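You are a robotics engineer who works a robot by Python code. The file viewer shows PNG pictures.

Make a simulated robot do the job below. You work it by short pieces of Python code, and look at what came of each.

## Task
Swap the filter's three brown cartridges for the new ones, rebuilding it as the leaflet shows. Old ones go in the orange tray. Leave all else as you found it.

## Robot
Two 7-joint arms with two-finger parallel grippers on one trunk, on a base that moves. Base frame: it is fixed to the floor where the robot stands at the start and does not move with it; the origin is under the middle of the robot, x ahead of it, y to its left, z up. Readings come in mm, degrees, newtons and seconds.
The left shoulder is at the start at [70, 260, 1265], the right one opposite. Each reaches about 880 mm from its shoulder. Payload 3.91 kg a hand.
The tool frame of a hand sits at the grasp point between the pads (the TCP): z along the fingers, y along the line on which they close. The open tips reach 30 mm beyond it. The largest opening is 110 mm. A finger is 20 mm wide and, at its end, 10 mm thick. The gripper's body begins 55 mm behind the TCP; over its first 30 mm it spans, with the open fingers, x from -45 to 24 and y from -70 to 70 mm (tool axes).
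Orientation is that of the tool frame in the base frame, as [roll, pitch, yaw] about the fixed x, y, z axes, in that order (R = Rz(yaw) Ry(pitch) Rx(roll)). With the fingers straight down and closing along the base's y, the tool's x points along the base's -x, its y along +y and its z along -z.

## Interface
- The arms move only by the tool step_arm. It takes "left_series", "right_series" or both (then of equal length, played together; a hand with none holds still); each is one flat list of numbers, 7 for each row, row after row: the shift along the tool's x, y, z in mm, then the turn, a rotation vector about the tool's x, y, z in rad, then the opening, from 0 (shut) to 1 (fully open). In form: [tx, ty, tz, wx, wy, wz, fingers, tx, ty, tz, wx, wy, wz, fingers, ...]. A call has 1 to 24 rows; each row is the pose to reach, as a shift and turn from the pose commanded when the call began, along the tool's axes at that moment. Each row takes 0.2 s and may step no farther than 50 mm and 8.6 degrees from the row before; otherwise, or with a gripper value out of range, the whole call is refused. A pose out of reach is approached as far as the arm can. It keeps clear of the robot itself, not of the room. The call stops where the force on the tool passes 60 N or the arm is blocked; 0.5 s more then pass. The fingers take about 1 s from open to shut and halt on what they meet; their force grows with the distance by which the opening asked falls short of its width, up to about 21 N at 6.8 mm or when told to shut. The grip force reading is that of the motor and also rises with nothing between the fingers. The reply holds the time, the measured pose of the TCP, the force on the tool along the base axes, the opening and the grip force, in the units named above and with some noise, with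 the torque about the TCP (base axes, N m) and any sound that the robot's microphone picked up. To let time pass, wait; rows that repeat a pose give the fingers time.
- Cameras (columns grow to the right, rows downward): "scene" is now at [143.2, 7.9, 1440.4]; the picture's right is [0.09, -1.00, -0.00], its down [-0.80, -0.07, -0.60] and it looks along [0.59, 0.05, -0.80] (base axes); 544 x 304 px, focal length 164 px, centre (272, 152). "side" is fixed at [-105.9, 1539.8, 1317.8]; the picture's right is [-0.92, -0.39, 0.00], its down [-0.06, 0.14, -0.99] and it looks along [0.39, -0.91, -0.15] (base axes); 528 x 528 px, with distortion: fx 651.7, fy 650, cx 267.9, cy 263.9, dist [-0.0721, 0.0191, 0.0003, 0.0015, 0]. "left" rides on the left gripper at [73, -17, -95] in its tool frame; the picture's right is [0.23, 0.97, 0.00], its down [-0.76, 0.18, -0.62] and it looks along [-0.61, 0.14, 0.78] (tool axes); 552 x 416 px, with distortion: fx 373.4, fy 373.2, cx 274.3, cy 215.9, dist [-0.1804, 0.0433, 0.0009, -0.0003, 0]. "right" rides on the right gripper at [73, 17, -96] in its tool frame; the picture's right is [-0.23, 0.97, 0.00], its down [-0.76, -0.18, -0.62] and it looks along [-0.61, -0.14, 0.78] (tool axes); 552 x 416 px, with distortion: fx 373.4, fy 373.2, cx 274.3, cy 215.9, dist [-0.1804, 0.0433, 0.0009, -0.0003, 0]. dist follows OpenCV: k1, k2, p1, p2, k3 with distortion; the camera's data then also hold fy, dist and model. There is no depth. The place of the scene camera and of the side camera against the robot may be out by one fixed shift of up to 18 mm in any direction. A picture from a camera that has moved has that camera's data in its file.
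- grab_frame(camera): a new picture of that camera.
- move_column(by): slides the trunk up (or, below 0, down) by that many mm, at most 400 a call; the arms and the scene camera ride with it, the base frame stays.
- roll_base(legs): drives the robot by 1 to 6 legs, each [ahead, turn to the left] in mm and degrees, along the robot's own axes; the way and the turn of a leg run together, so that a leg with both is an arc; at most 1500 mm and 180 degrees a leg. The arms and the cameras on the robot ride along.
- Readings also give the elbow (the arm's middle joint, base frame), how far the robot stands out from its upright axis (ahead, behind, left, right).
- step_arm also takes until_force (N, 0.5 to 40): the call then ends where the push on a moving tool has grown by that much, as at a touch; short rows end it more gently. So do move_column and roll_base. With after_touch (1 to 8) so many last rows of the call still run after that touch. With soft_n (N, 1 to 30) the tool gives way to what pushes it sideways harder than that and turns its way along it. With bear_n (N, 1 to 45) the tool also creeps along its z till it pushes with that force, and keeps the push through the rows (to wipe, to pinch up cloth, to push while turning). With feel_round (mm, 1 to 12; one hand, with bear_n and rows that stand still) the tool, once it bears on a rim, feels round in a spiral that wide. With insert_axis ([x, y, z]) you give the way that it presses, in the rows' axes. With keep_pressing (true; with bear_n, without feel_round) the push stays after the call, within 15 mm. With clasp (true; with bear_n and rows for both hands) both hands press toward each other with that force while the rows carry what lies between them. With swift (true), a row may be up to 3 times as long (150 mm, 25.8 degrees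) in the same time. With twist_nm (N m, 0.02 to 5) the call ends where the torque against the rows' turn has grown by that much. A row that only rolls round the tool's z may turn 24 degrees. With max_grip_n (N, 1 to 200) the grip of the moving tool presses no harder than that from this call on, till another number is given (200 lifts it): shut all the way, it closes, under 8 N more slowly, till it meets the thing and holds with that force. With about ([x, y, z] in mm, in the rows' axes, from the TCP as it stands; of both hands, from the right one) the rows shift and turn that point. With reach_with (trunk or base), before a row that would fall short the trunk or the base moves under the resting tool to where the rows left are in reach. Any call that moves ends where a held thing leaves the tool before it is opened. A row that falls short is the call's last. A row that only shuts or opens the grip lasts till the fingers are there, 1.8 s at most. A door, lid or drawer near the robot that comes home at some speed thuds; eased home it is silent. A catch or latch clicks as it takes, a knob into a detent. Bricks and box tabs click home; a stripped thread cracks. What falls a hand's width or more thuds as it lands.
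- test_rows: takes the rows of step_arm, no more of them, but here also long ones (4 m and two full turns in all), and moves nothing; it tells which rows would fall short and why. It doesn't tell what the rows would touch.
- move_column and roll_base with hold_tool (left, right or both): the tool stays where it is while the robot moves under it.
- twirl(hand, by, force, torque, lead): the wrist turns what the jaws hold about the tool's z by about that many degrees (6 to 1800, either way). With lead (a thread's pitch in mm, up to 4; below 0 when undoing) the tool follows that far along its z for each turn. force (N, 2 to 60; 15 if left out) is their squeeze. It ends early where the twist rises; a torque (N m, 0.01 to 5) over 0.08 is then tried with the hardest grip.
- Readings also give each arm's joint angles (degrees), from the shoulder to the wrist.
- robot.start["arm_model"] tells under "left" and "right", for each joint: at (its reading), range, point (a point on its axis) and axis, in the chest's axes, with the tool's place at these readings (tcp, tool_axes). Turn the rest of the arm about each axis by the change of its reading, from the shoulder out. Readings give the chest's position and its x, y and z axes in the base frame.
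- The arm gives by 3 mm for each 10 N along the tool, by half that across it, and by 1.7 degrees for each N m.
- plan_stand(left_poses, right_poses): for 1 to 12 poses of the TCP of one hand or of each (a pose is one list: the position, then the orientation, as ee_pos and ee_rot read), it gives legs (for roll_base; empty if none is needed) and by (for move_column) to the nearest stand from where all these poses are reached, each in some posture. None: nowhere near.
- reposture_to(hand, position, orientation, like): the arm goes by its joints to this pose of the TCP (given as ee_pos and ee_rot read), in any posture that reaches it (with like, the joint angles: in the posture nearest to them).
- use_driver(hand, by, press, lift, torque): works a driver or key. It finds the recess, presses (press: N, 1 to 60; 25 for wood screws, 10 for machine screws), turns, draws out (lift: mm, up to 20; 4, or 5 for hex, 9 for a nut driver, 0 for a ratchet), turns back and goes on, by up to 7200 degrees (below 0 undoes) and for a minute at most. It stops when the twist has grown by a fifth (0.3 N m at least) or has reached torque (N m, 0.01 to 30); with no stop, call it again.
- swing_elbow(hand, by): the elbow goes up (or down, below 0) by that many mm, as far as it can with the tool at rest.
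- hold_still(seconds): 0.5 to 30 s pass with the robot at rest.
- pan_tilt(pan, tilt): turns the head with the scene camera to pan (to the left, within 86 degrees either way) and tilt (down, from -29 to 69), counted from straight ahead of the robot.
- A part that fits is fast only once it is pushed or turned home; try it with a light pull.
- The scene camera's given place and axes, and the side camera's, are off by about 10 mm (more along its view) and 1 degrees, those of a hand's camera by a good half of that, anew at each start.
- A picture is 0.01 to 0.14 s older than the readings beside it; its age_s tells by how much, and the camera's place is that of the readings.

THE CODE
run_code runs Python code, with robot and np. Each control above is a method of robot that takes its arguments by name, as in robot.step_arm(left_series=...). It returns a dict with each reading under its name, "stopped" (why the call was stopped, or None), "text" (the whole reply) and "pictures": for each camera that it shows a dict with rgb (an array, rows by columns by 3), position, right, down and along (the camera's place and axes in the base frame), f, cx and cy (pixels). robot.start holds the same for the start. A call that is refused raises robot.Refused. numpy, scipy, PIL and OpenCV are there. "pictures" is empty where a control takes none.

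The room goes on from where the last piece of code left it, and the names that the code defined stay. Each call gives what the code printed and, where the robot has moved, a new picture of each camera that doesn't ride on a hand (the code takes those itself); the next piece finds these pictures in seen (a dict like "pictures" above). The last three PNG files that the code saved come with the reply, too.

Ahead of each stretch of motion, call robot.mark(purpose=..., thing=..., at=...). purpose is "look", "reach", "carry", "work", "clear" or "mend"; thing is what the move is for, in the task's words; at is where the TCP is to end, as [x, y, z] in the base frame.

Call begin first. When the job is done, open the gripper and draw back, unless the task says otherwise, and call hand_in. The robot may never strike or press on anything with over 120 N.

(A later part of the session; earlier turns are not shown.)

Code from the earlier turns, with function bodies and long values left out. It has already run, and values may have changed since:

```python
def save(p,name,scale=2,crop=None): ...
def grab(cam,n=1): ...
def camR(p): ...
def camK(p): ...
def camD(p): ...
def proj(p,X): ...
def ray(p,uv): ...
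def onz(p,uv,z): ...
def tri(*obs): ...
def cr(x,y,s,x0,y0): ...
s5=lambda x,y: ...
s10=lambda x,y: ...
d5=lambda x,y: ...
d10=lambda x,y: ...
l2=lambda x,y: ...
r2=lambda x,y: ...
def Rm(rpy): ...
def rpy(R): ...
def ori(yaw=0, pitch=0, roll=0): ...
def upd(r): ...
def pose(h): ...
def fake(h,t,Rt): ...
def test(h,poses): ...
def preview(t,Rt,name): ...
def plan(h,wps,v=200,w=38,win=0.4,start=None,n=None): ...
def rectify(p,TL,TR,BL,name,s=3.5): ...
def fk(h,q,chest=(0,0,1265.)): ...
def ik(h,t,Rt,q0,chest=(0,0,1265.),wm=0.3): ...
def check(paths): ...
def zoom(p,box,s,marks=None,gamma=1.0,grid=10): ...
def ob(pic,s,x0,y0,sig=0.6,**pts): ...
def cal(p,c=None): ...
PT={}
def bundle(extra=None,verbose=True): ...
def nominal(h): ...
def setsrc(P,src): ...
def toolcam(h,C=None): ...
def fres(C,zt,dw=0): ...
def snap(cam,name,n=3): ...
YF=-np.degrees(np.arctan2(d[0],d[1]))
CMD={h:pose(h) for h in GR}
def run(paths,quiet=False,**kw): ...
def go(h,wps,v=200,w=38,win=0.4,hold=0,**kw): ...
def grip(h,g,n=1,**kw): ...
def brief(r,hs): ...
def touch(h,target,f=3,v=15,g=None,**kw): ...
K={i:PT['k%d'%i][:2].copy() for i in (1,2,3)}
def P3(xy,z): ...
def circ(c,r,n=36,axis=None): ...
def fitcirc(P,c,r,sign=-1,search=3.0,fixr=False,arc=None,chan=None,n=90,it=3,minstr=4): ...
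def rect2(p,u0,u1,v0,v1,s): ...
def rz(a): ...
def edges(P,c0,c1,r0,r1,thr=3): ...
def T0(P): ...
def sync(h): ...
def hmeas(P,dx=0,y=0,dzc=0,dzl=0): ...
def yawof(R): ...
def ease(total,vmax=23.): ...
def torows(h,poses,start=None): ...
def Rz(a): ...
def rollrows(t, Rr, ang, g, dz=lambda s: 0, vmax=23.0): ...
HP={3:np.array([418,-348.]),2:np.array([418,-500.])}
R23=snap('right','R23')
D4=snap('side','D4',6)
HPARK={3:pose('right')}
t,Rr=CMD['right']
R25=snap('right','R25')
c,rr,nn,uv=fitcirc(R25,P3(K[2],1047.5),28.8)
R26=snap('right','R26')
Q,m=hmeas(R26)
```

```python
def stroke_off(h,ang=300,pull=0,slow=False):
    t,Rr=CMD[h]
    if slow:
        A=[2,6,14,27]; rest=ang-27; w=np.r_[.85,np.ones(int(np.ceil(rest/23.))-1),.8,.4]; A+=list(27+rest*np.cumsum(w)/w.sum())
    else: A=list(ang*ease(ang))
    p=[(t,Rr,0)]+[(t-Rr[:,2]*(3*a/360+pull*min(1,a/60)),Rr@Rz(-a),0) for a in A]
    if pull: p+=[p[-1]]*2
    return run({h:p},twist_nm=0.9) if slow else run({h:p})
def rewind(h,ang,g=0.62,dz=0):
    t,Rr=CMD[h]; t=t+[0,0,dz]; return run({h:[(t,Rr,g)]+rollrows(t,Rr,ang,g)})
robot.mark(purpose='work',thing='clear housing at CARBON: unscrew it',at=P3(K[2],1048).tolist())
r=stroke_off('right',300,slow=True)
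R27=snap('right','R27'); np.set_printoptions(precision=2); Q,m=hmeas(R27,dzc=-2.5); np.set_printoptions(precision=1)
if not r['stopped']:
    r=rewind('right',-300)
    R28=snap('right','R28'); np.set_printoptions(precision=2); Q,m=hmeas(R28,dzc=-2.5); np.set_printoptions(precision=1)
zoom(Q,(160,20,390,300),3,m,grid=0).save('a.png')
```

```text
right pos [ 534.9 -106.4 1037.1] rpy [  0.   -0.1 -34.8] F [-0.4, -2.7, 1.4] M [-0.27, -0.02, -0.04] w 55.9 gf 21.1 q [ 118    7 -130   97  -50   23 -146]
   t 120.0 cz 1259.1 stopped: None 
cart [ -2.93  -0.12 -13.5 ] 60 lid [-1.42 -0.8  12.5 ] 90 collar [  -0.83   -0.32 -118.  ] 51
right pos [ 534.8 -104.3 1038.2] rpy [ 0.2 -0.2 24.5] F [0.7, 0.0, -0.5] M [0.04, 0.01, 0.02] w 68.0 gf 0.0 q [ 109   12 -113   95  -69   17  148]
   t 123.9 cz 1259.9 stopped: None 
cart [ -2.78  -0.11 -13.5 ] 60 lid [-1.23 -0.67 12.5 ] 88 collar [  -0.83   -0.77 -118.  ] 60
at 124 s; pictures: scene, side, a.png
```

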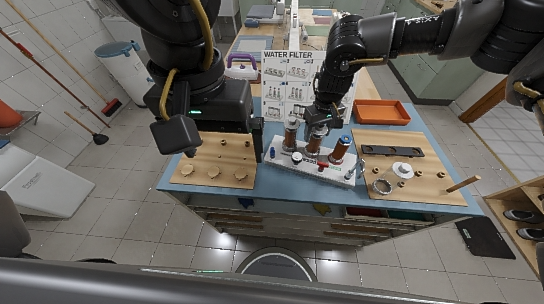

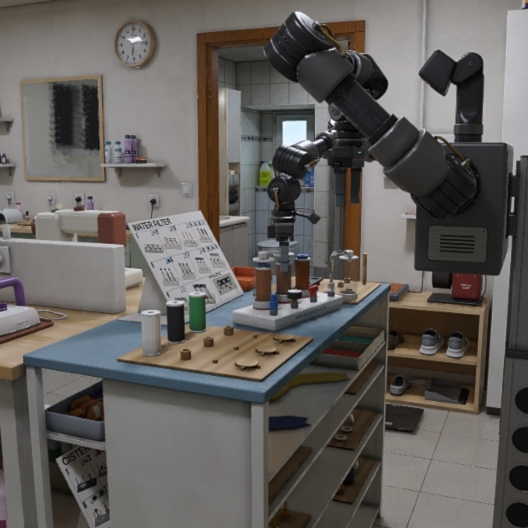

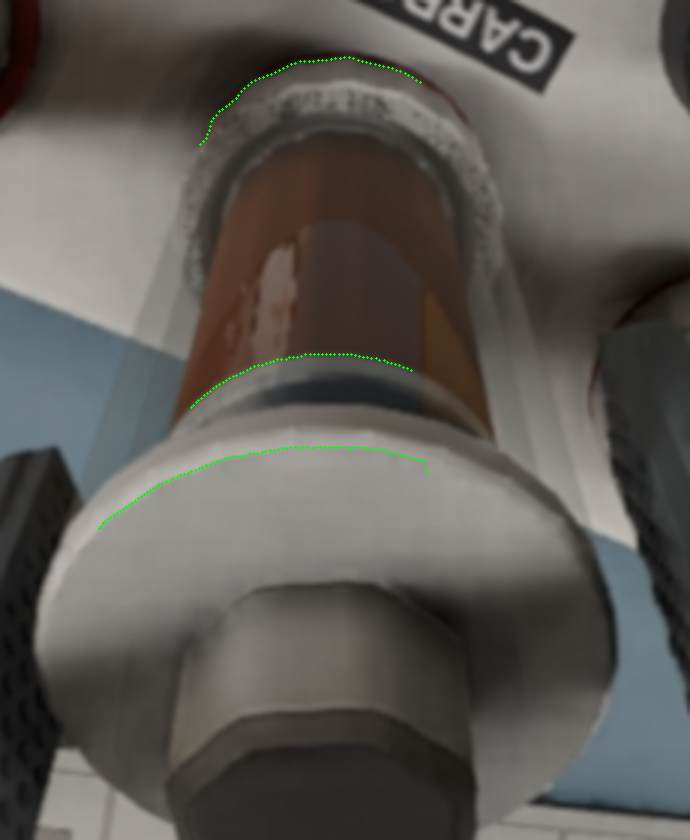

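```python
r=stroke_off('right',300); r=rewind('right',-300); r=stroke_off('right',300,pull=4)
R29=snap('right','R29'); np.set_printoptions(precision=2); Q,m=hmeas(R29,dx=-.7,dzc=-7.5); np.set_printoptions(precision=1)
zoom(Q,(160,20,390,300),3,m,grid=0).save('a.png')
```

```text
right pos [ 534.5 -105.9 1040.6] rpy [  0.1  -0.1 -35.3] F [-0.4, -1.3, 0.6] M [-0.25, -0.06, -0.07] w 56.1 gf 21.1 q [ 118    7 -130   98  -50   23 -146]
   t 128.0 cz 1262.8 stopped: None 
right pos [ 534.9 -103.9 1040.8] rpy [ 0.2 -0.2 24.7] F [-0.7, -0.7, -0.2] M [0.01, 0.03, -0.01] w 68.0 gf 0.1 q [ 109   12 -112   95  -71   17  147]
   t 131.9 cz 1259.7 stopped: None 
right pos [ 535.2 -106.  1042.7] rpy [  0.    0.  -35.2] F [-1.3, -1.7, -9.1] M [-0.2, -0.07, 0.01] w 56.3 gf 20.7 q [ 118    7 -129   98  -52   23 -146]
   t 136.1 cz 1261.8 stopped: None 
cart [ -2.94  -0.09 -18.5 ] 60 lid [-1.53 -0.72 12.5 ] 90 collar [  -0.86   -0.39 -118.  ] 58
at 136 s; pictures: scene, side, a.png
```

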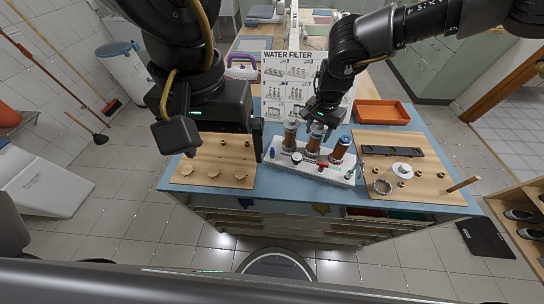

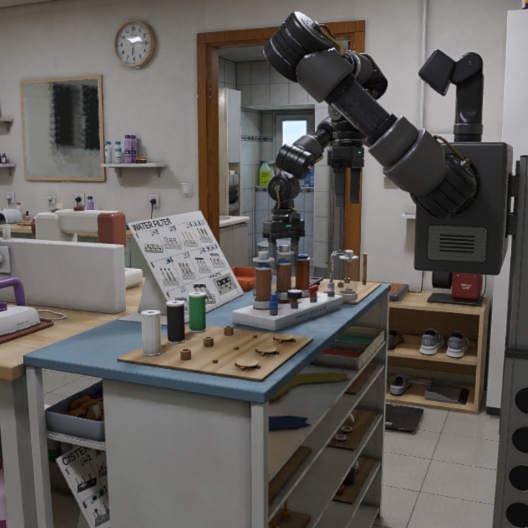

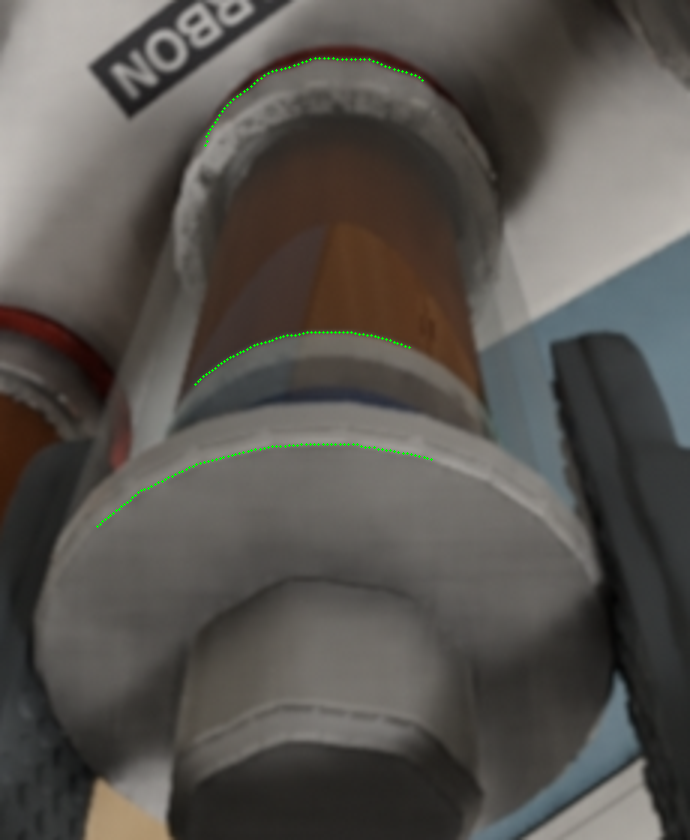

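```python
r=rewind('right',-265,dz=-4); r=stroke_off('right',230,pull=4)
R30=snap('right','R30')
if r['right_wrist_force'][2]>-4:
    robot.mark(purpose='carry',thing='clear housing from CARBON to the right board',at=P3(HP[2],1002).tolist())
    c=CMD['right'][0][:2].copy()
    r=go('right',[(P3(c,1062),ori(-70),0,60),(P3(c,1200),None,0,140),(P3([500,-330],1200),ori(-90),0),(P3([440,-480],1175),ori(-105),0),(P3(HP[2],1100),ori(-110),0),(P3(HP[2],1012),None,0,150)],v=220)
    R31=snap('right','R31'); zoom(R31,(0,0,552,416),2,gamma=0.8,grid=0).save('a.png')
```

```text
right pos [ 534.2 -104.3 1044. ] rpy [-0.  -0.2 59.8] F [-0.9, 0.5, 0.5] M [-0.01, -0.01, 0.03] w 68.1 gf 0.0 q [ 110   12 -113   95  -70   17  113]
   t 139.8 cz 1259.0 stopped: None 
right pos [ 535.2 -102.6 1048. ] rpy [  0.2   0.  -69.9] F [-0.3, 0.2, -1.3] M [0.01, 0.03, 0.02] w 55.8 gf 20.5 q [ 118    8 -127   97  -54   23 -112]
   t 143.5 cz 1262.8 stopped: None 
right pos [ 417.9 -501.2 1011.4] rpy [  -0.     0.2 -110.1] F [0.2, -0.4, -0.9] M [0.0, -0.03, 0.0] w 55.8 gf 21.1 q [ 126   68 -136  111  -74    8 -121]
   t 148.5 cz 1260.4 stopped: None
at 148 s; pictures: scene, side, a.png
```

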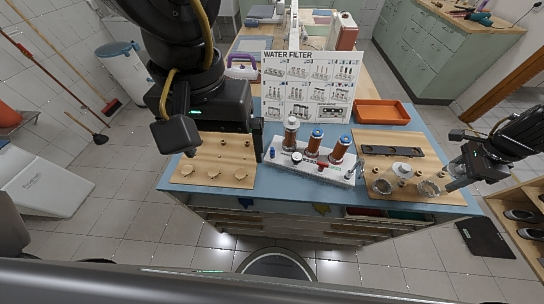

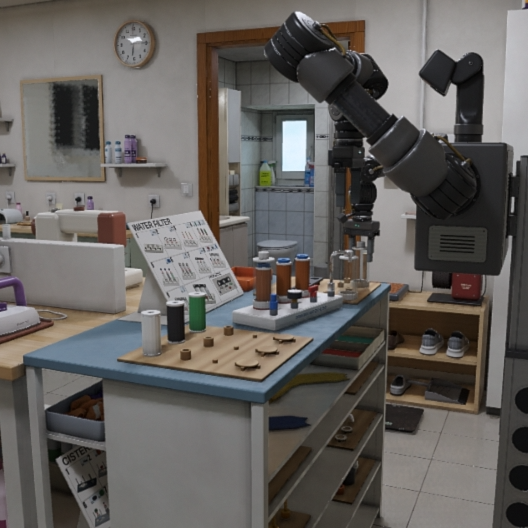

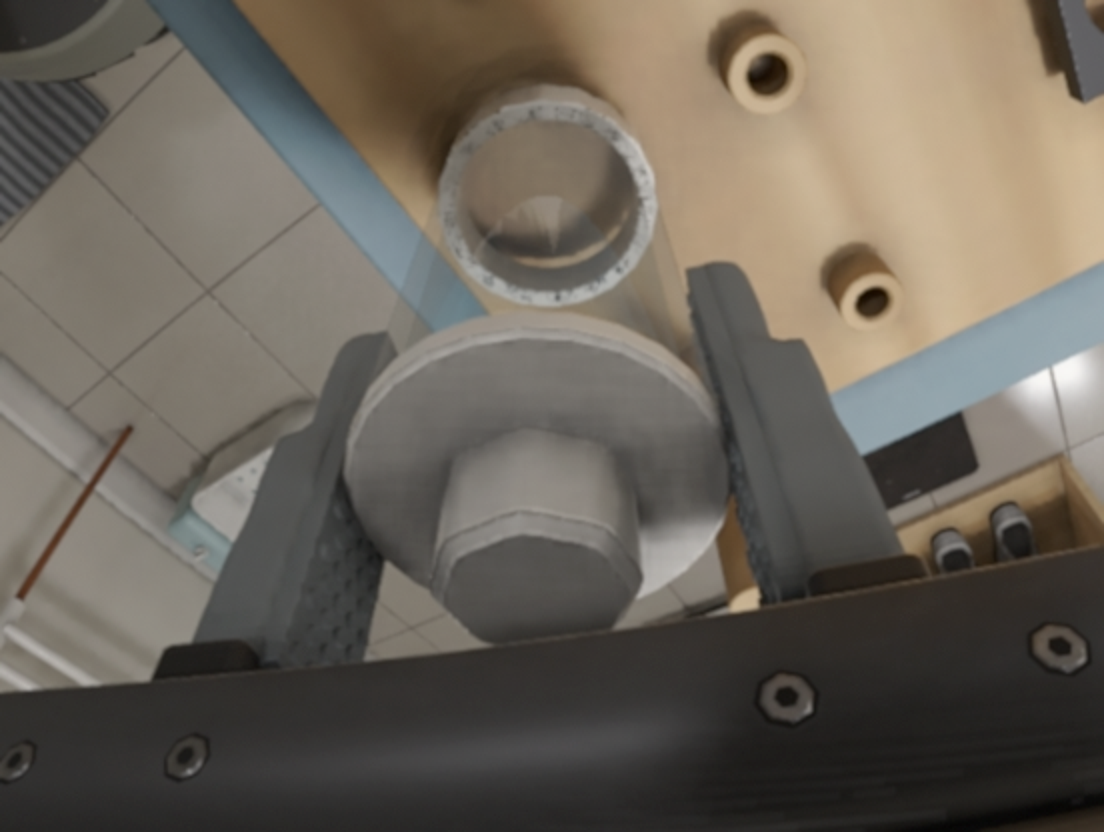

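```python
r=touch('right',P3(HP[2],992),2.5,15); HPARK[2]=pose('right')
robot.mark(purpose='clear',thing='clear housing from CARBON',at=P3(HP[2],1110).tolist())
r=grip('right',0.68,quiet=True); R32=snap('right','R32')
def go2(spec,hold=0,**kw):
    P={h:plan(h,*a,start=CMD[h],**k) for h,(a,k) in spec.items()}; c=check(P)
    if not c.startswith('every row is in reach'): raise RuntimeError(c)
    N=max(len(p) for p in P.values())+hold
    return run({h:p+[p[-1]]*(N-len(p)) for h,p in P.items()},**kw)
K[1]=np.array([558.5,-15.]); sync('left')
robot.mark(purpose='reach',thing='clear housing at SEDIMENT',at=P3(K[1],1035).tolist())
t,Rr=CMD['right']
r=go2({'right':(([(P3(t,1100),None,0.68,150),([470,-400,1130],ori(-105),0.5)],),{}),'left':(([(P3(K[1]+[-20,10],1135),ori(35),0.7),(P3(K[1],1118),None,0.7)],),{})},hold=1)
L1=snap('left','L1')
c,rr,nn,uv=fitcirc(L1,P3(K[1],1047.5),28.8,search=5); print(c,rr,nn)
zoom(L1,(0,0,552,416),2.5,[uv,proj(cal(L1),circ(P3(c,914),28.6))]+[proj(cal(L1),PT[k]) for k in('p1','t1','t2','lfBL','lfdot')],gamma=0.8,grid=0).save('a.png')
```

```text
right pos [ 419.1 -500.5 1001.3] rpy [   0.     0.3 -110.1] F [0.1, -0.1, -2.1] M [-0.01, -0.06, 0.03] w 55.8 gf 21.5 q [ 124   68 -136  111  -73    7 -121]
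   t 150.0 cz 1260.4 stopped: stopped in row 5 (right hand): the force on the tool changed by as much as was asked; the commanded pose now lies on the row's line, as far along as the tool got ["stopped in row 5 (right hand): the force on the tool changed by as much as was asked; the commanded pose now lies on the row's line, as far along as the tool got"]
right pos [ 469.1 -399.  1129.5] rpy [  -0.2    0.  -105.1] F [-0.1, 0.2, 0.4] M [0.02, 0.01, 0.0] w 54.8 gf 0.1 q [ 134   50 -131  111  -76   24 -111]
left pos [ 559.6  -15.5 1118.2] rpy [-0.1  0.  34.9] F [-0.9, 0.1, 0.1] M [0.01, -0.02, 0.01] w 76.7 gf 0.1 q [ 118   -8 -118   72  -68   36 -154]
   t 153.3 cz 1262.9 stopped: None 
[ 558.   -15.5 1047.5] 28.683971839901954 74
at 153 s; pictures: scene, side, a.png
```

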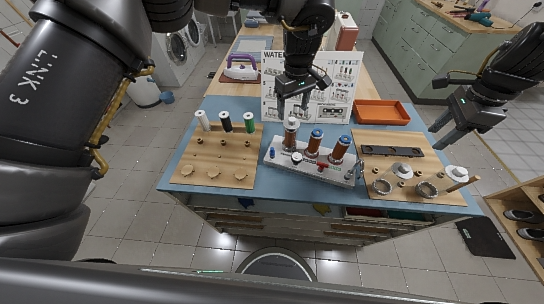

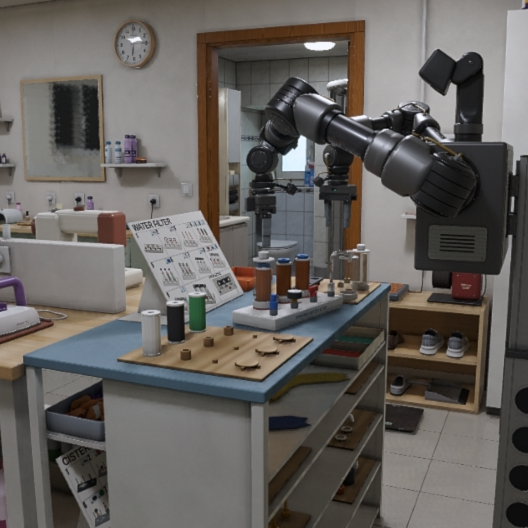

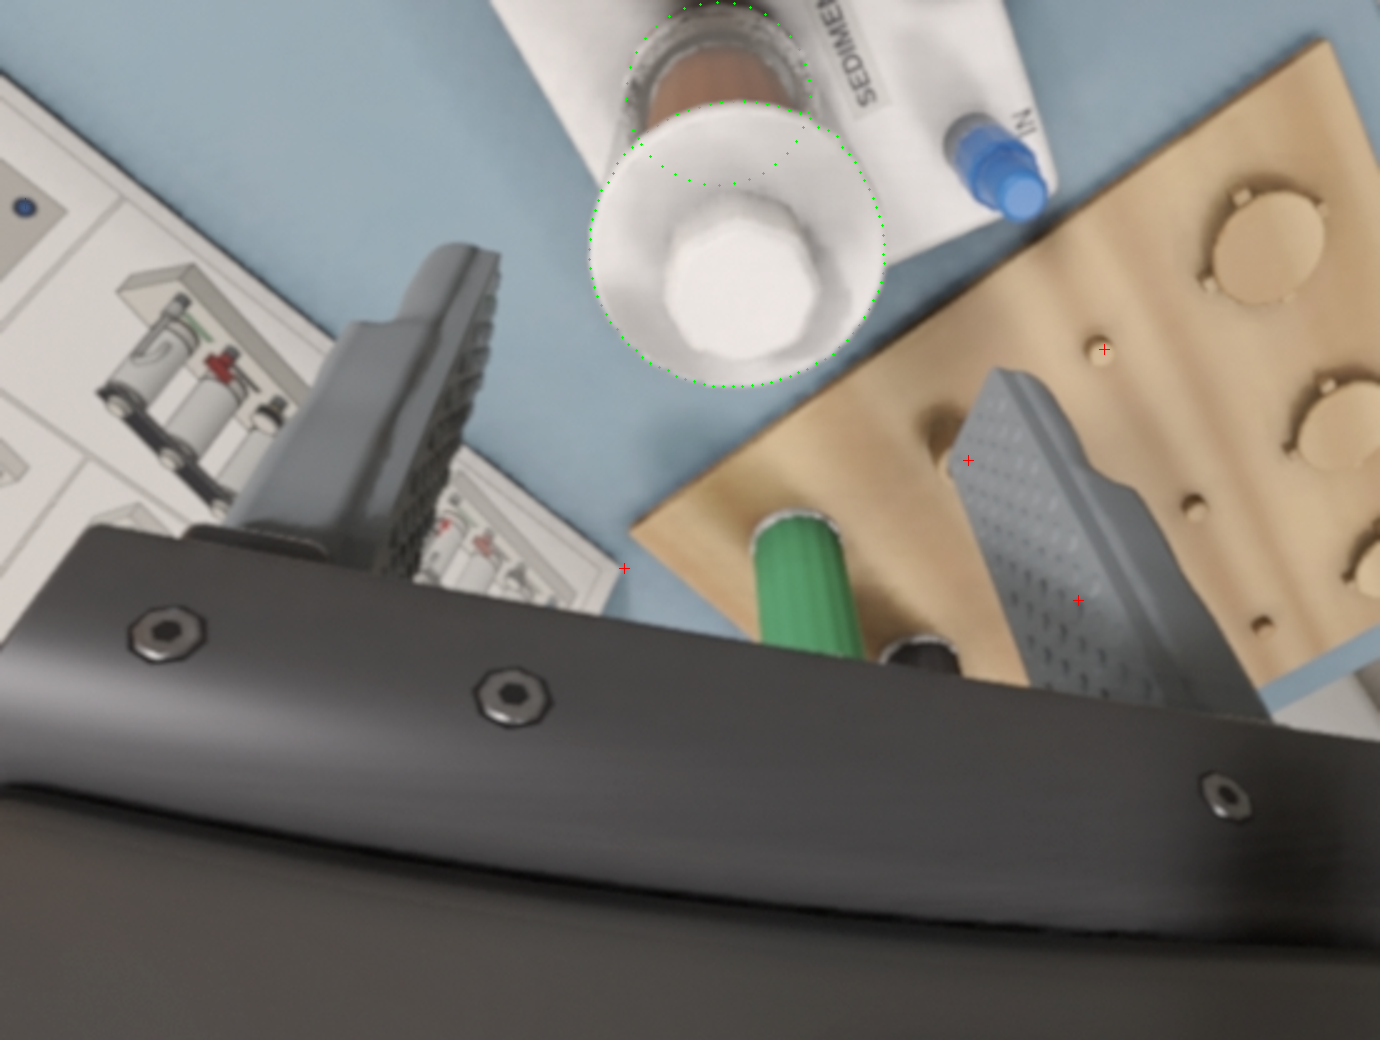

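```python
S2=snap('scene','S2',6)
K[1]=c[:2].copy(); sync('left')
def hmeas(P,dx=0,y=0,dzc=0,dzl=0):
    Q=T0(P); f=(lambda a,b:(a,b)) if P['cam']=='right' else (lambda a,b:(360-b,360-a))
    a=fitcirc(Q,[-2+dx,y,-11+dzc],19.5,sign=-1,search=2,fixr=True,arc=f(140,215),n=60)
    b=fitcirc(Q,[-0.6+dx,y,12.5+dzl],25.7,sign=1,search=1.2,fixr=True,arc=f(145,215),n=90,minstr=2,it=2)
    c=fitcirc(Q,[.4+dx,y,-118+dzl],28.6,sign=-1,search=2,fixr=True,arc=f(135,230),n=60,chan=(0,.5,.5),minstr=2)
    print('cart',a[0].round(2),a[2],'lid',b[0].round(2),b[2],'collar',c[0].round(2),c[2]); return Q,[a[3],b[3],c[3]]
r=go('left',[(P3(K[1],1035),ori(35),0.62)],v=130,hold=1)
L2=snap('left','L2'); Q,m=hmeas(L2); zoom(Q,(160,0,420,300),3.4,m,grid=0).save('a.png')
```

```text
left pos [ 558.1  -15.8 1034.5] rpy [ 0.   0.  34.9] F [-0.5, 0.3, 0.5] M [0.01, 0.01, 0.03] w 68.2 gf 0.2 q [ 110   -8 -120   74  -63   28 -151]
   t 154.9 cz 1262.9 stopped: None 
cart [ -2.2  -0.4 -11. ] 52 lid [-1.2  0.6 12.5] 90 collar [   0.2    0.2 -118. ] 51
at 155 s; pictures: scene, side, a.png
```

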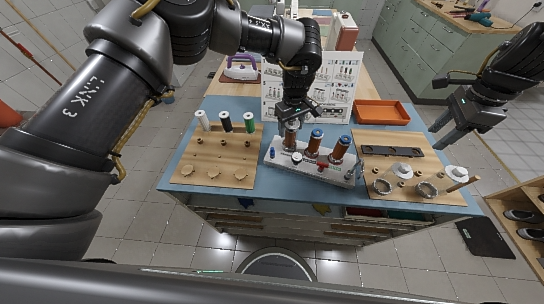

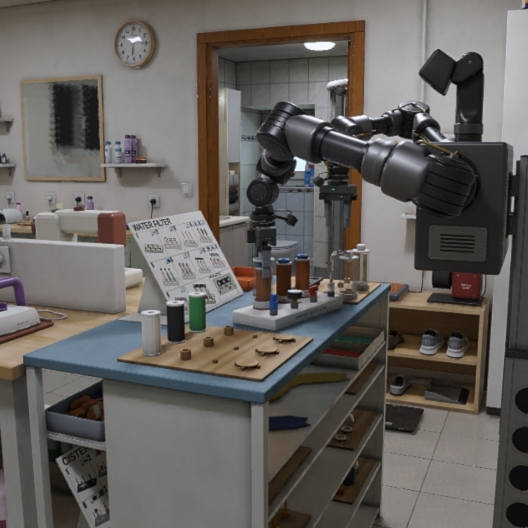

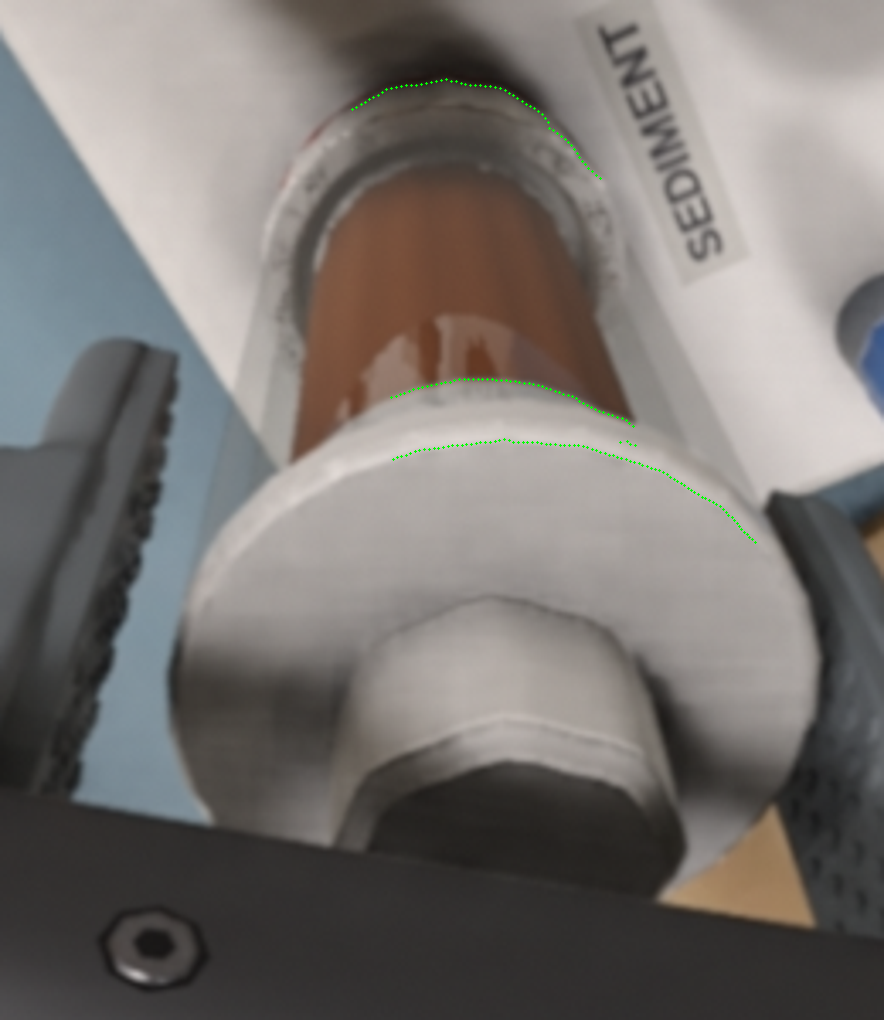

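```python
t,Rr=CMD['left']; c=check({'left':rollrows(t,Rr,300,0)}); print(c)
robot.mark(purpose='work',thing='clear housing at SEDIMENT: unscrew it',at=P3(K[1],1048).tolist())
if c.startswith('every'):
    r=stroke_off('left',295,slow=True)
    if not r['stopped']:
        L3=snap('left','L3'); hmeas(L3,dzc=-2.5)
        r=rewind('left',-295); L4=snap('left','L4'); Q,m=hmeas(L4,dzc=-2.5); zoom(Q,(160,0,420,300),3,m,grid=0).save('a.png')
```

```text
every row is in reach
left pos [ 558.3  -16.5 1037.3] rpy [  0.    0.  -29.9] F [3.0, -3.2, -3.0] M [0.1, 0.01, 0.0] w 56.0 gf 20.3 q [ 107   -7 -113   72  -71   24  140]
   t 159.7 cz 1258.9 stopped: None 
cart [ -2.3  -0.1 -13.5] 58 lid [-1.4  0.7 12.5] 89 collar [  -0.3    0.6 -118. ] 53
left pos [ 556.2  -15.2 1038.2] rpy [ 0.   0.  34.8] F [-0.4, -0.4, 0.7] M [-0.01, 0.03, -0.01] w 68.0 gf 0.1 q [ 116  -11 -131   78  -49   34 -143]
   t 164.0 cz 1259.5 stopped: None 
cart [ -1.8  -0.6 -13.5] 57 lid [-0.7  0.2 12.5] 90 collar [   0.3    0.1 -118. ] 53
at 164 s; pictures: scene, side, a.png
```

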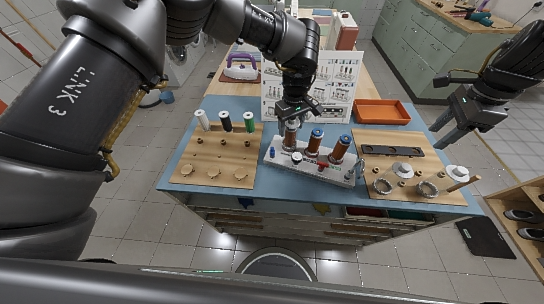

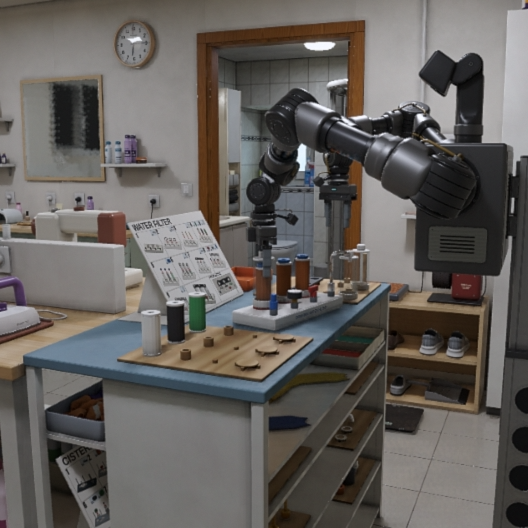

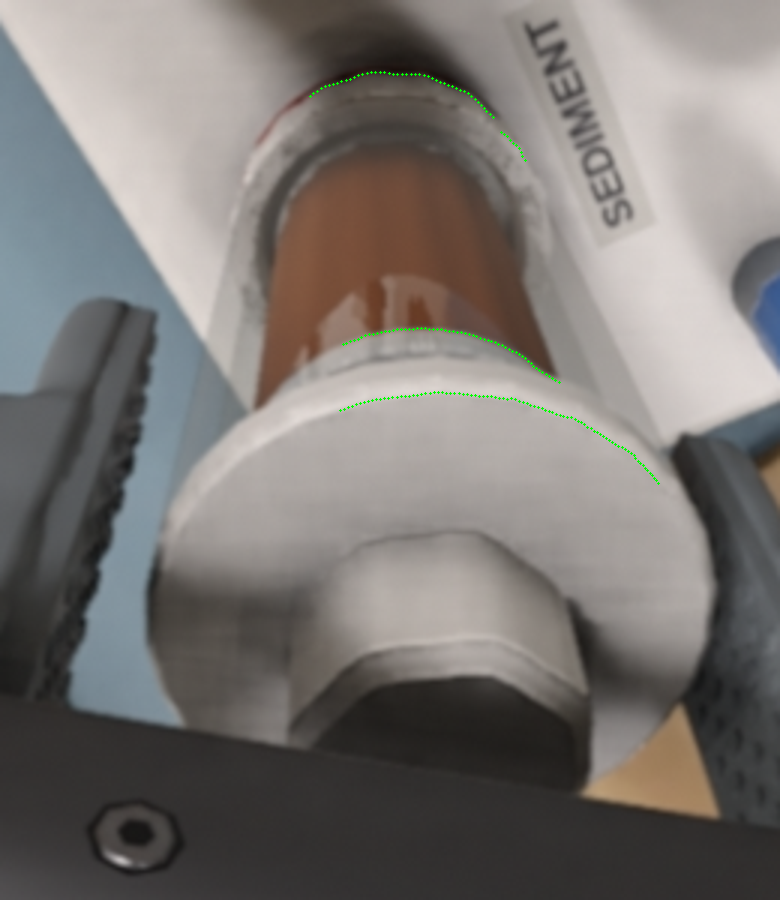

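```python
r=stroke_off('left',295); r=rewind('left',-295); r=stroke_off('left',295); r=rewind('left',-295); r=stroke_off('left',225,pull=4)
L5=snap('left','L5'); HP[1]=np.array([505,319.])
if r['left_wrist_force'][2]>-4:
    robot.mark(purpose='carry',thing='clear housing from SEDIMENT to the left board',at=P3(HP[1],1002).tolist())
    c=CMD['left'][0][:2].copy()
    r=go('left',[(P3(c,1062),ori(260),0,60),(P3(c,1198),None,0,140),(P3([525,130],1180),ori(265),0),(P3(HP[1],1090),ori(270),0),(P3(HP[1],1012),None,0,150)],v=220)
    L6=snap('left','L6'); zoom(L6,(0,0,552,416),2,gamma=0.8,grid=0).save('a.png')
```

```text
left pos [ 557.1  -16.2 1040.2] rpy [  0.1  -0.1 -29.8] F [-0.8, -2.6, 0.0] M [0.02, 0.04, -0.03] w 56.6 gf 21.4 q [ 107   -7 -112   72  -72   23  140]
   t 168.0 cz 1256.9 stopped: None 
left pos [ 557.6  -14.  1042.4] rpy [-0.   0.1 34.8] F [1.0, 0.9, 0.1] M [-0.03, 0.0, -0.01] w 68.6 gf 0.0 q [ 115  -10 -129   77  -51   33 -145]
   t 172.0 cz 1259.6 stopped: None 
left pos [ 557.2  -15.5 1043.2] rpy [ -0.1  -0.1 -29.8] F [-0.8, -1.6, 0.1] M [0.0, -0.01, 0.01] w 56.7 gf 21.0 q [ 108   -7 -114   72  -70   25  140]
   t 176.0 cz 1258.4 stopped: None 
left pos [ 556.8  -15.  1043.2] rpy [-0.1 -0.1 34.9] F [0.2, -0.6, 0.5] M [0.03, 0.01, -0.05] w 67.7 gf 0.1 q [ 115  -10 -128   77  -53   33 -145]
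   t 179.9 cz 1260.0 stopped: None 
left pos [ 557.2  -15.9 1049.8] rpy [  0.2  -0.1 -99.9] F [-0.7, -1.1, -1.0] M [0.0, -0.02, 0.0] w 56.6 gf 21.0 q [ 108   -7 -112   72  -72   24   70]
   t 183.5 cz 1259.8 stopped: None 
left pos [ 505.   318.8 1012. ] rpy [ -0.1   0.1 -90. ] F [0.4, -0.3, -0.6] M [0.0, 0.03, 0.02] w 56.6 gf 21.2 q [ 113   40 -125  108  -66   11   65]
   t 187.7 cz 1261.9 stopped: None
at 188 s; pictures: scene, side, a.png
```

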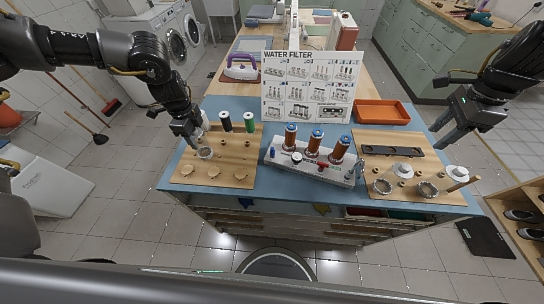

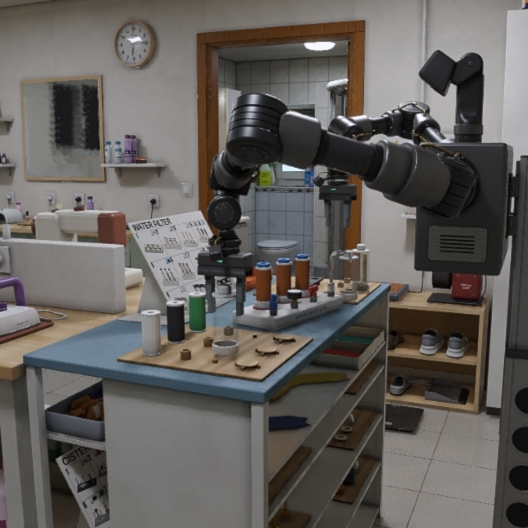

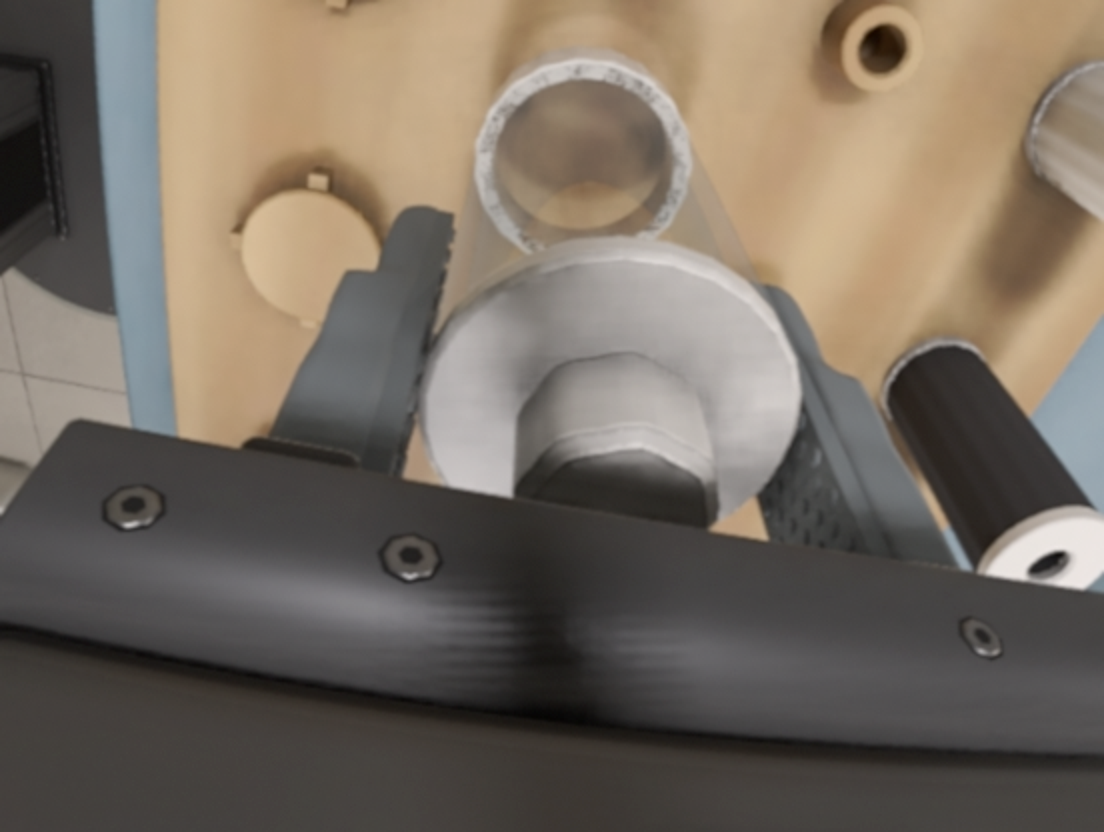

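```python
r=touch('left',P3(HP[1],992),2.5,15); HPARK[1]=pose('left')
robot.mark(purpose='clear',thing='clear housing from SEDIMENT',at=P3(HP[1],1100).tolist())
r=grip('left',0.68,quiet=True); L7=snap('left','L7')
robot.mark(purpose='reach',thing='blue cap at SEDIMENT',at=P3(K[1],1055).tolist())
t,Rr=CMD['left']; K[1]=np.array([557.3,-15.5])
r=go('left',[(P3(t,1095),None,0.68,150),([530,160,1115],ori(175),0.55),(P3(K[1],1105),ori(YF+90),0.45),(P3(K[1],1090),None,0.45)],v=220,w=85,hold=1,swift=True)
L8=snap('left','L8'); zoom(L8,(0,0,552,416),2.5,[proj(cal(L8),circ(P3(K[i],z),rr)) for i in(1,2) for z,rr in((1034,16.5),(1024,19.8))],gamma=0.9,grid=0).save('a.png')
D5=snap('side','D5',6); zoom(D5,(245,240,345,325),14,[proj(cal(D5),circ(P3(K[i],z),rr)) for i in(1,3) for z,rr in((1034,16.5),(1024,19.8),(934,19.8))],gamma=.8).save('b.png')
```

```text
left pos [ 505.5  318.9 1002.1] rpy [ -0.1   0.1 -90. ] F [-0.5, 0.5, -1.1] M [0.0, 0.01, -0.01] w 56.6 gf 20.7 q [ 112   40 -125  108  -66   10   65]
   t 189.4 cz 1261.8 stopped: stopped in row 6 (left hand): the force on the tool changed by as much as was asked; the commanded pose now lies on the row's line, as far along as the tool got ["stopped in row 6 (left hand): the force on the tool changed by as much as was asked; the commanded pose now lies on the row's line, as far along as the tool got"]
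left pos [ 558.1  -14.6 1090.4] rpy [ 0.3 -0.2 75.3] F [-0.8, 1.0, -0.4] M [0.01, -0.01, -0.01] w 49.8 gf 0.1 q [ 120  -10 -127   76  -54   38 -106]
   t 193.7 cz 1262.1 stopped: None
at 194 s; pictures: scene, side, a.png, b.png
```

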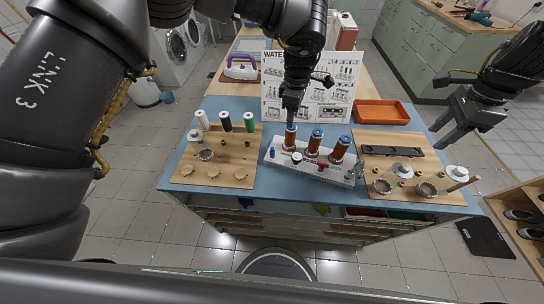

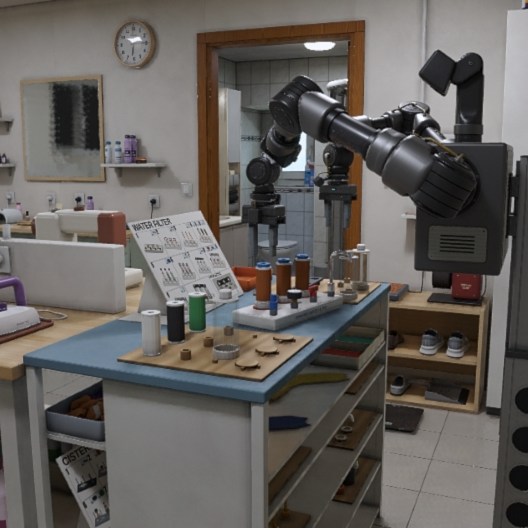

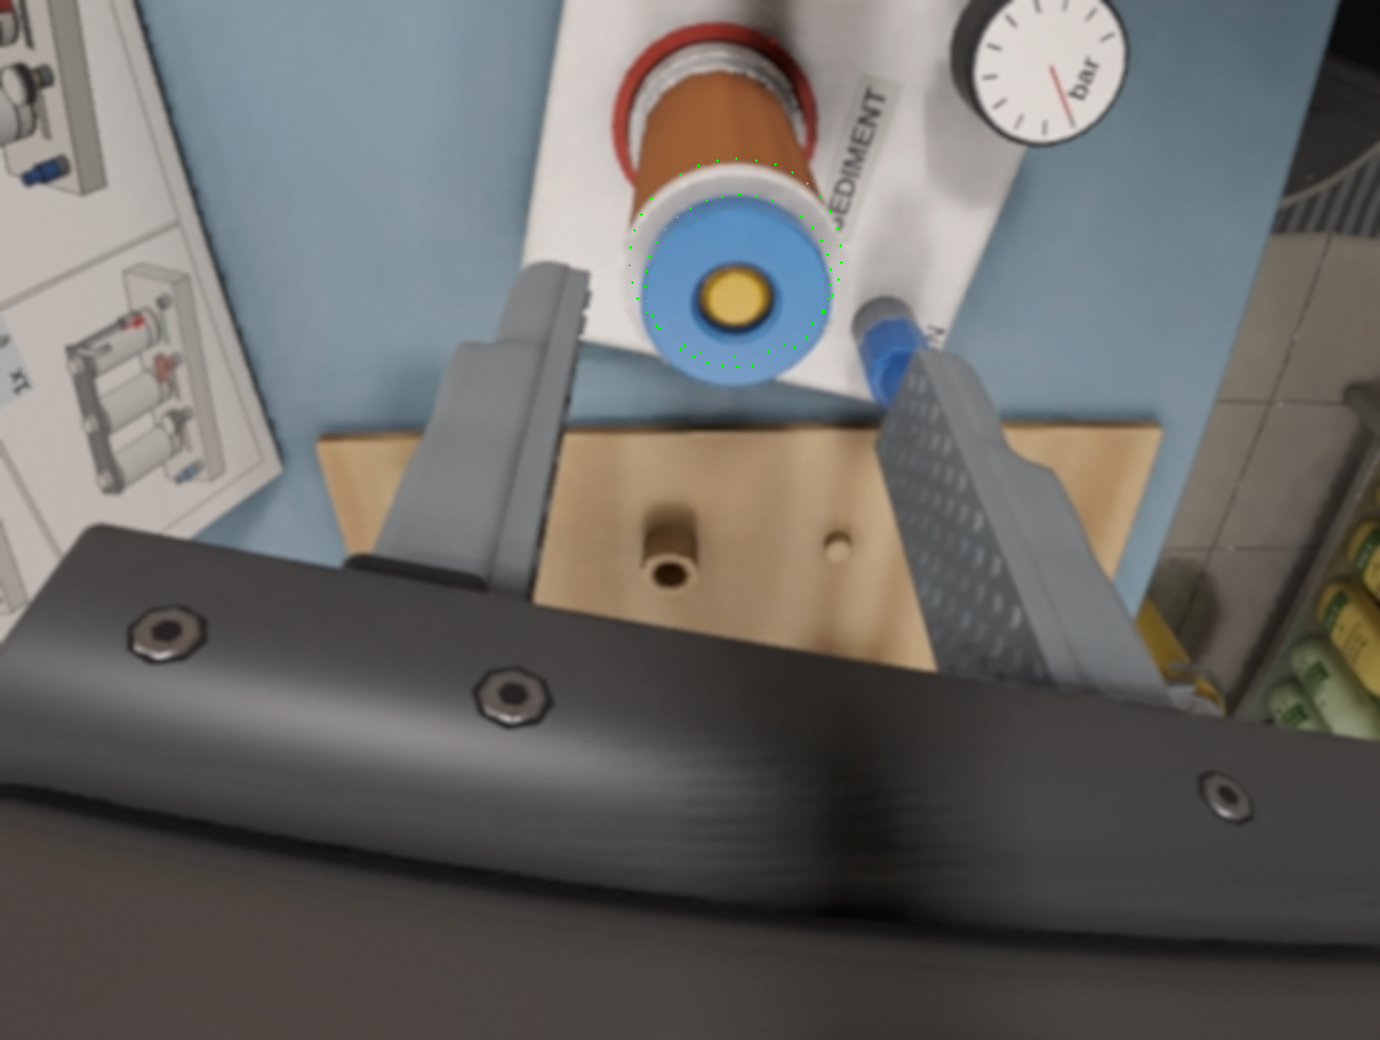

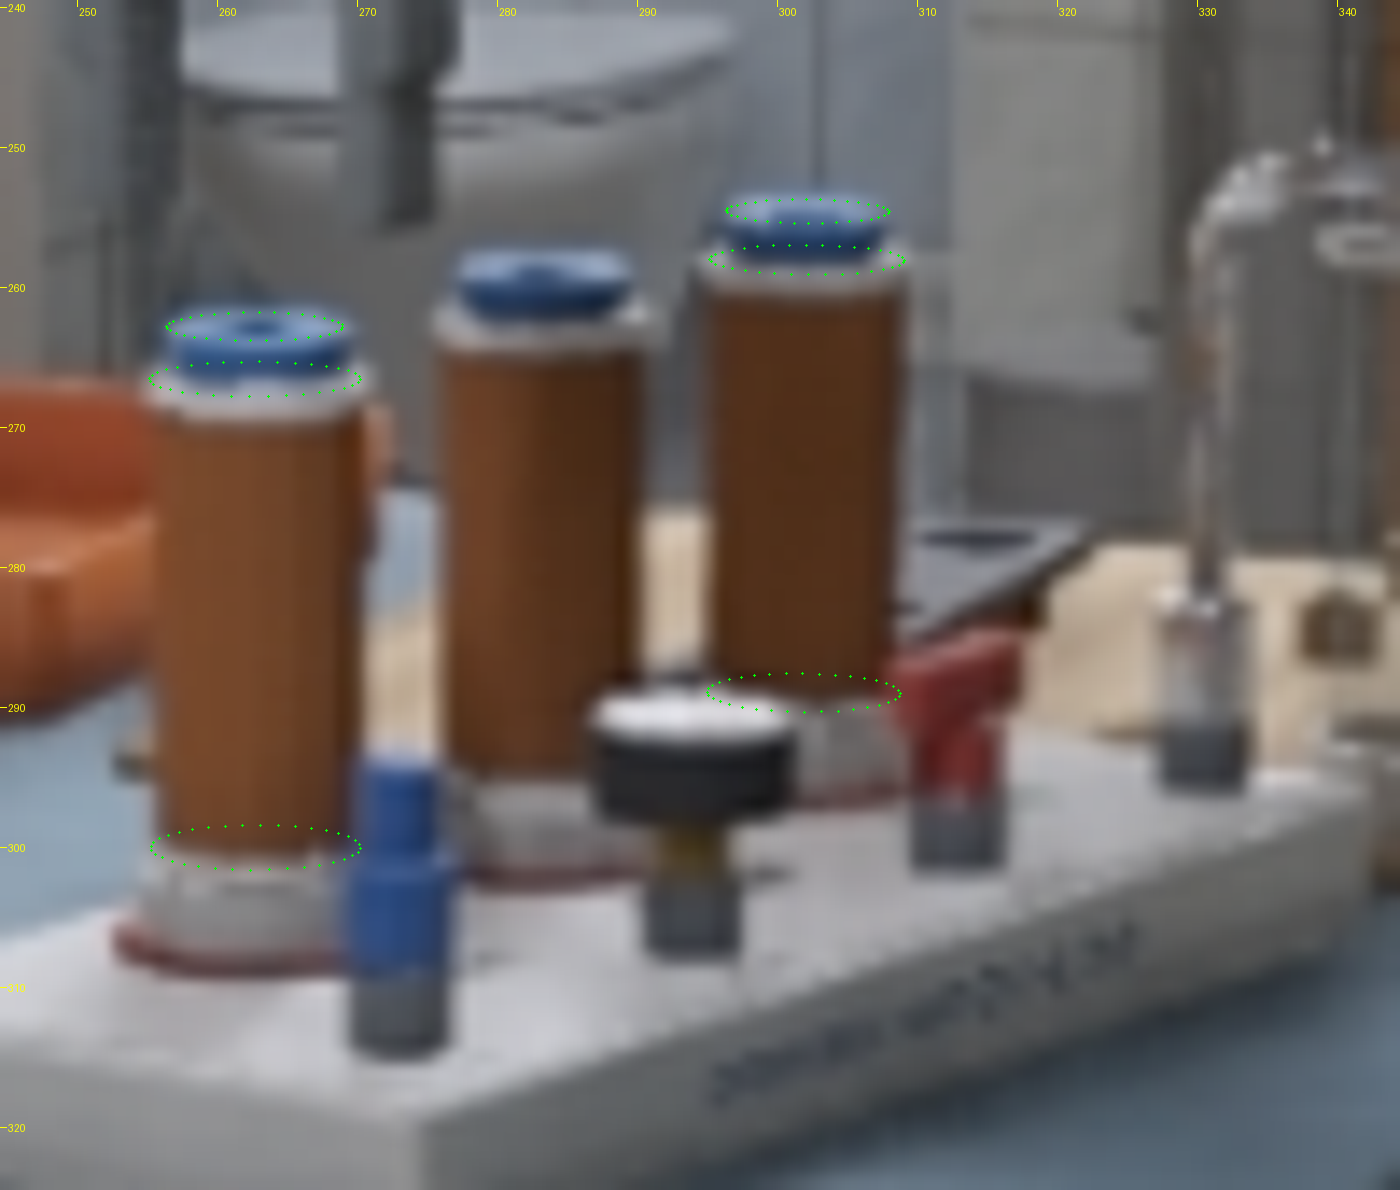

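```python
np.set_printoptions(precision=2)
def capfit(P,xy,z=1034,search=5):
    a=fitcirc(P,P3(xy,z),6.6,sign=-1,search=search*.6,chan=(0,0,0)) if 0 else None
    # bore edge: dark inside -> bright blue outside ; rod: yellow
    C=cal(P); uv=proj(C,P3(xy,z))[0]; im=P['rgb'].astype(float); yel=(im[...,0]-im[...,2]>45)&(im[...,1]>0.7*im[...,0])&(im[...,1]>70)
    yy,xx=np.nonzero(yel); k=np.hypot(xx-uv[0],yy-uv[1])<28; c0=onz(C,(xx[k].mean(),yy[k].mean()),z)
    return c0,k.sum()
c0,n=capfit(L8,K[1]); print(c0,n)
b=fitcirc(L8,c0+[0,1,0],7,sign=1,search=1.6,chan=(0,0,1)); print('bore',b[:3])
o=fitcirc(L8,b[0],16.5,sign=-1,search=2,chan=(-1,0,1),arc=(-15,175)); print('outer far',o[:3])
o2=fitcirc(L8,P3(b[0],1024),16.5,sign=-1,search=2,chan=(-1,0,1),arc=(200,330),fixr=True); print('outer near',o2[:3])
g=fitcirc(L8,P3(K[1],914),28.5,sign=-1,search=4,chan=(1,-1,0),arc=(150,380)); print('ring',g[:3])
rod=fitcirc(L8,P3(c0,1031),5,sign=-1,search=1.5,chan=(1,0,0)); print('rod',rod[:3])
zoom(L8,(230,0,360,170),7,[b[3],o[3],o2[3],g[3],rod[3]],grid=0).save('a.png')
print(L8['given'][0],L8['position'],L8['given'][1][2]*100,L8['along']*100)
```

```text
[ 557.84  -13.3  1034.  ] 476
bore (array([ 557.8 ,  -12.69, 1034.  ]), np.float64(6.990483670160833), 90)
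outer far (array([ 557.73,  -11.87, 1034.  ]), np.float64(17.048912191446906), 90)
outer near (array([ 557.64,  -12.11, 1024.  ]), 16.5, 87)
ring (array([557.67, -12.05, 914.  ]), np.float64(29.479398603446732), 84)
rod (array([ 557.52,  -11.29, 1031.  ]), np.float64(5.026059598298936), 90)
[ 556.8  -91.8 1184.3] [ 556.67  -89.01 1186.06] [  1.37  62.66 -77.92] [  1.44  62.66 -77.92]
at 194 s; pictures: a.png
```

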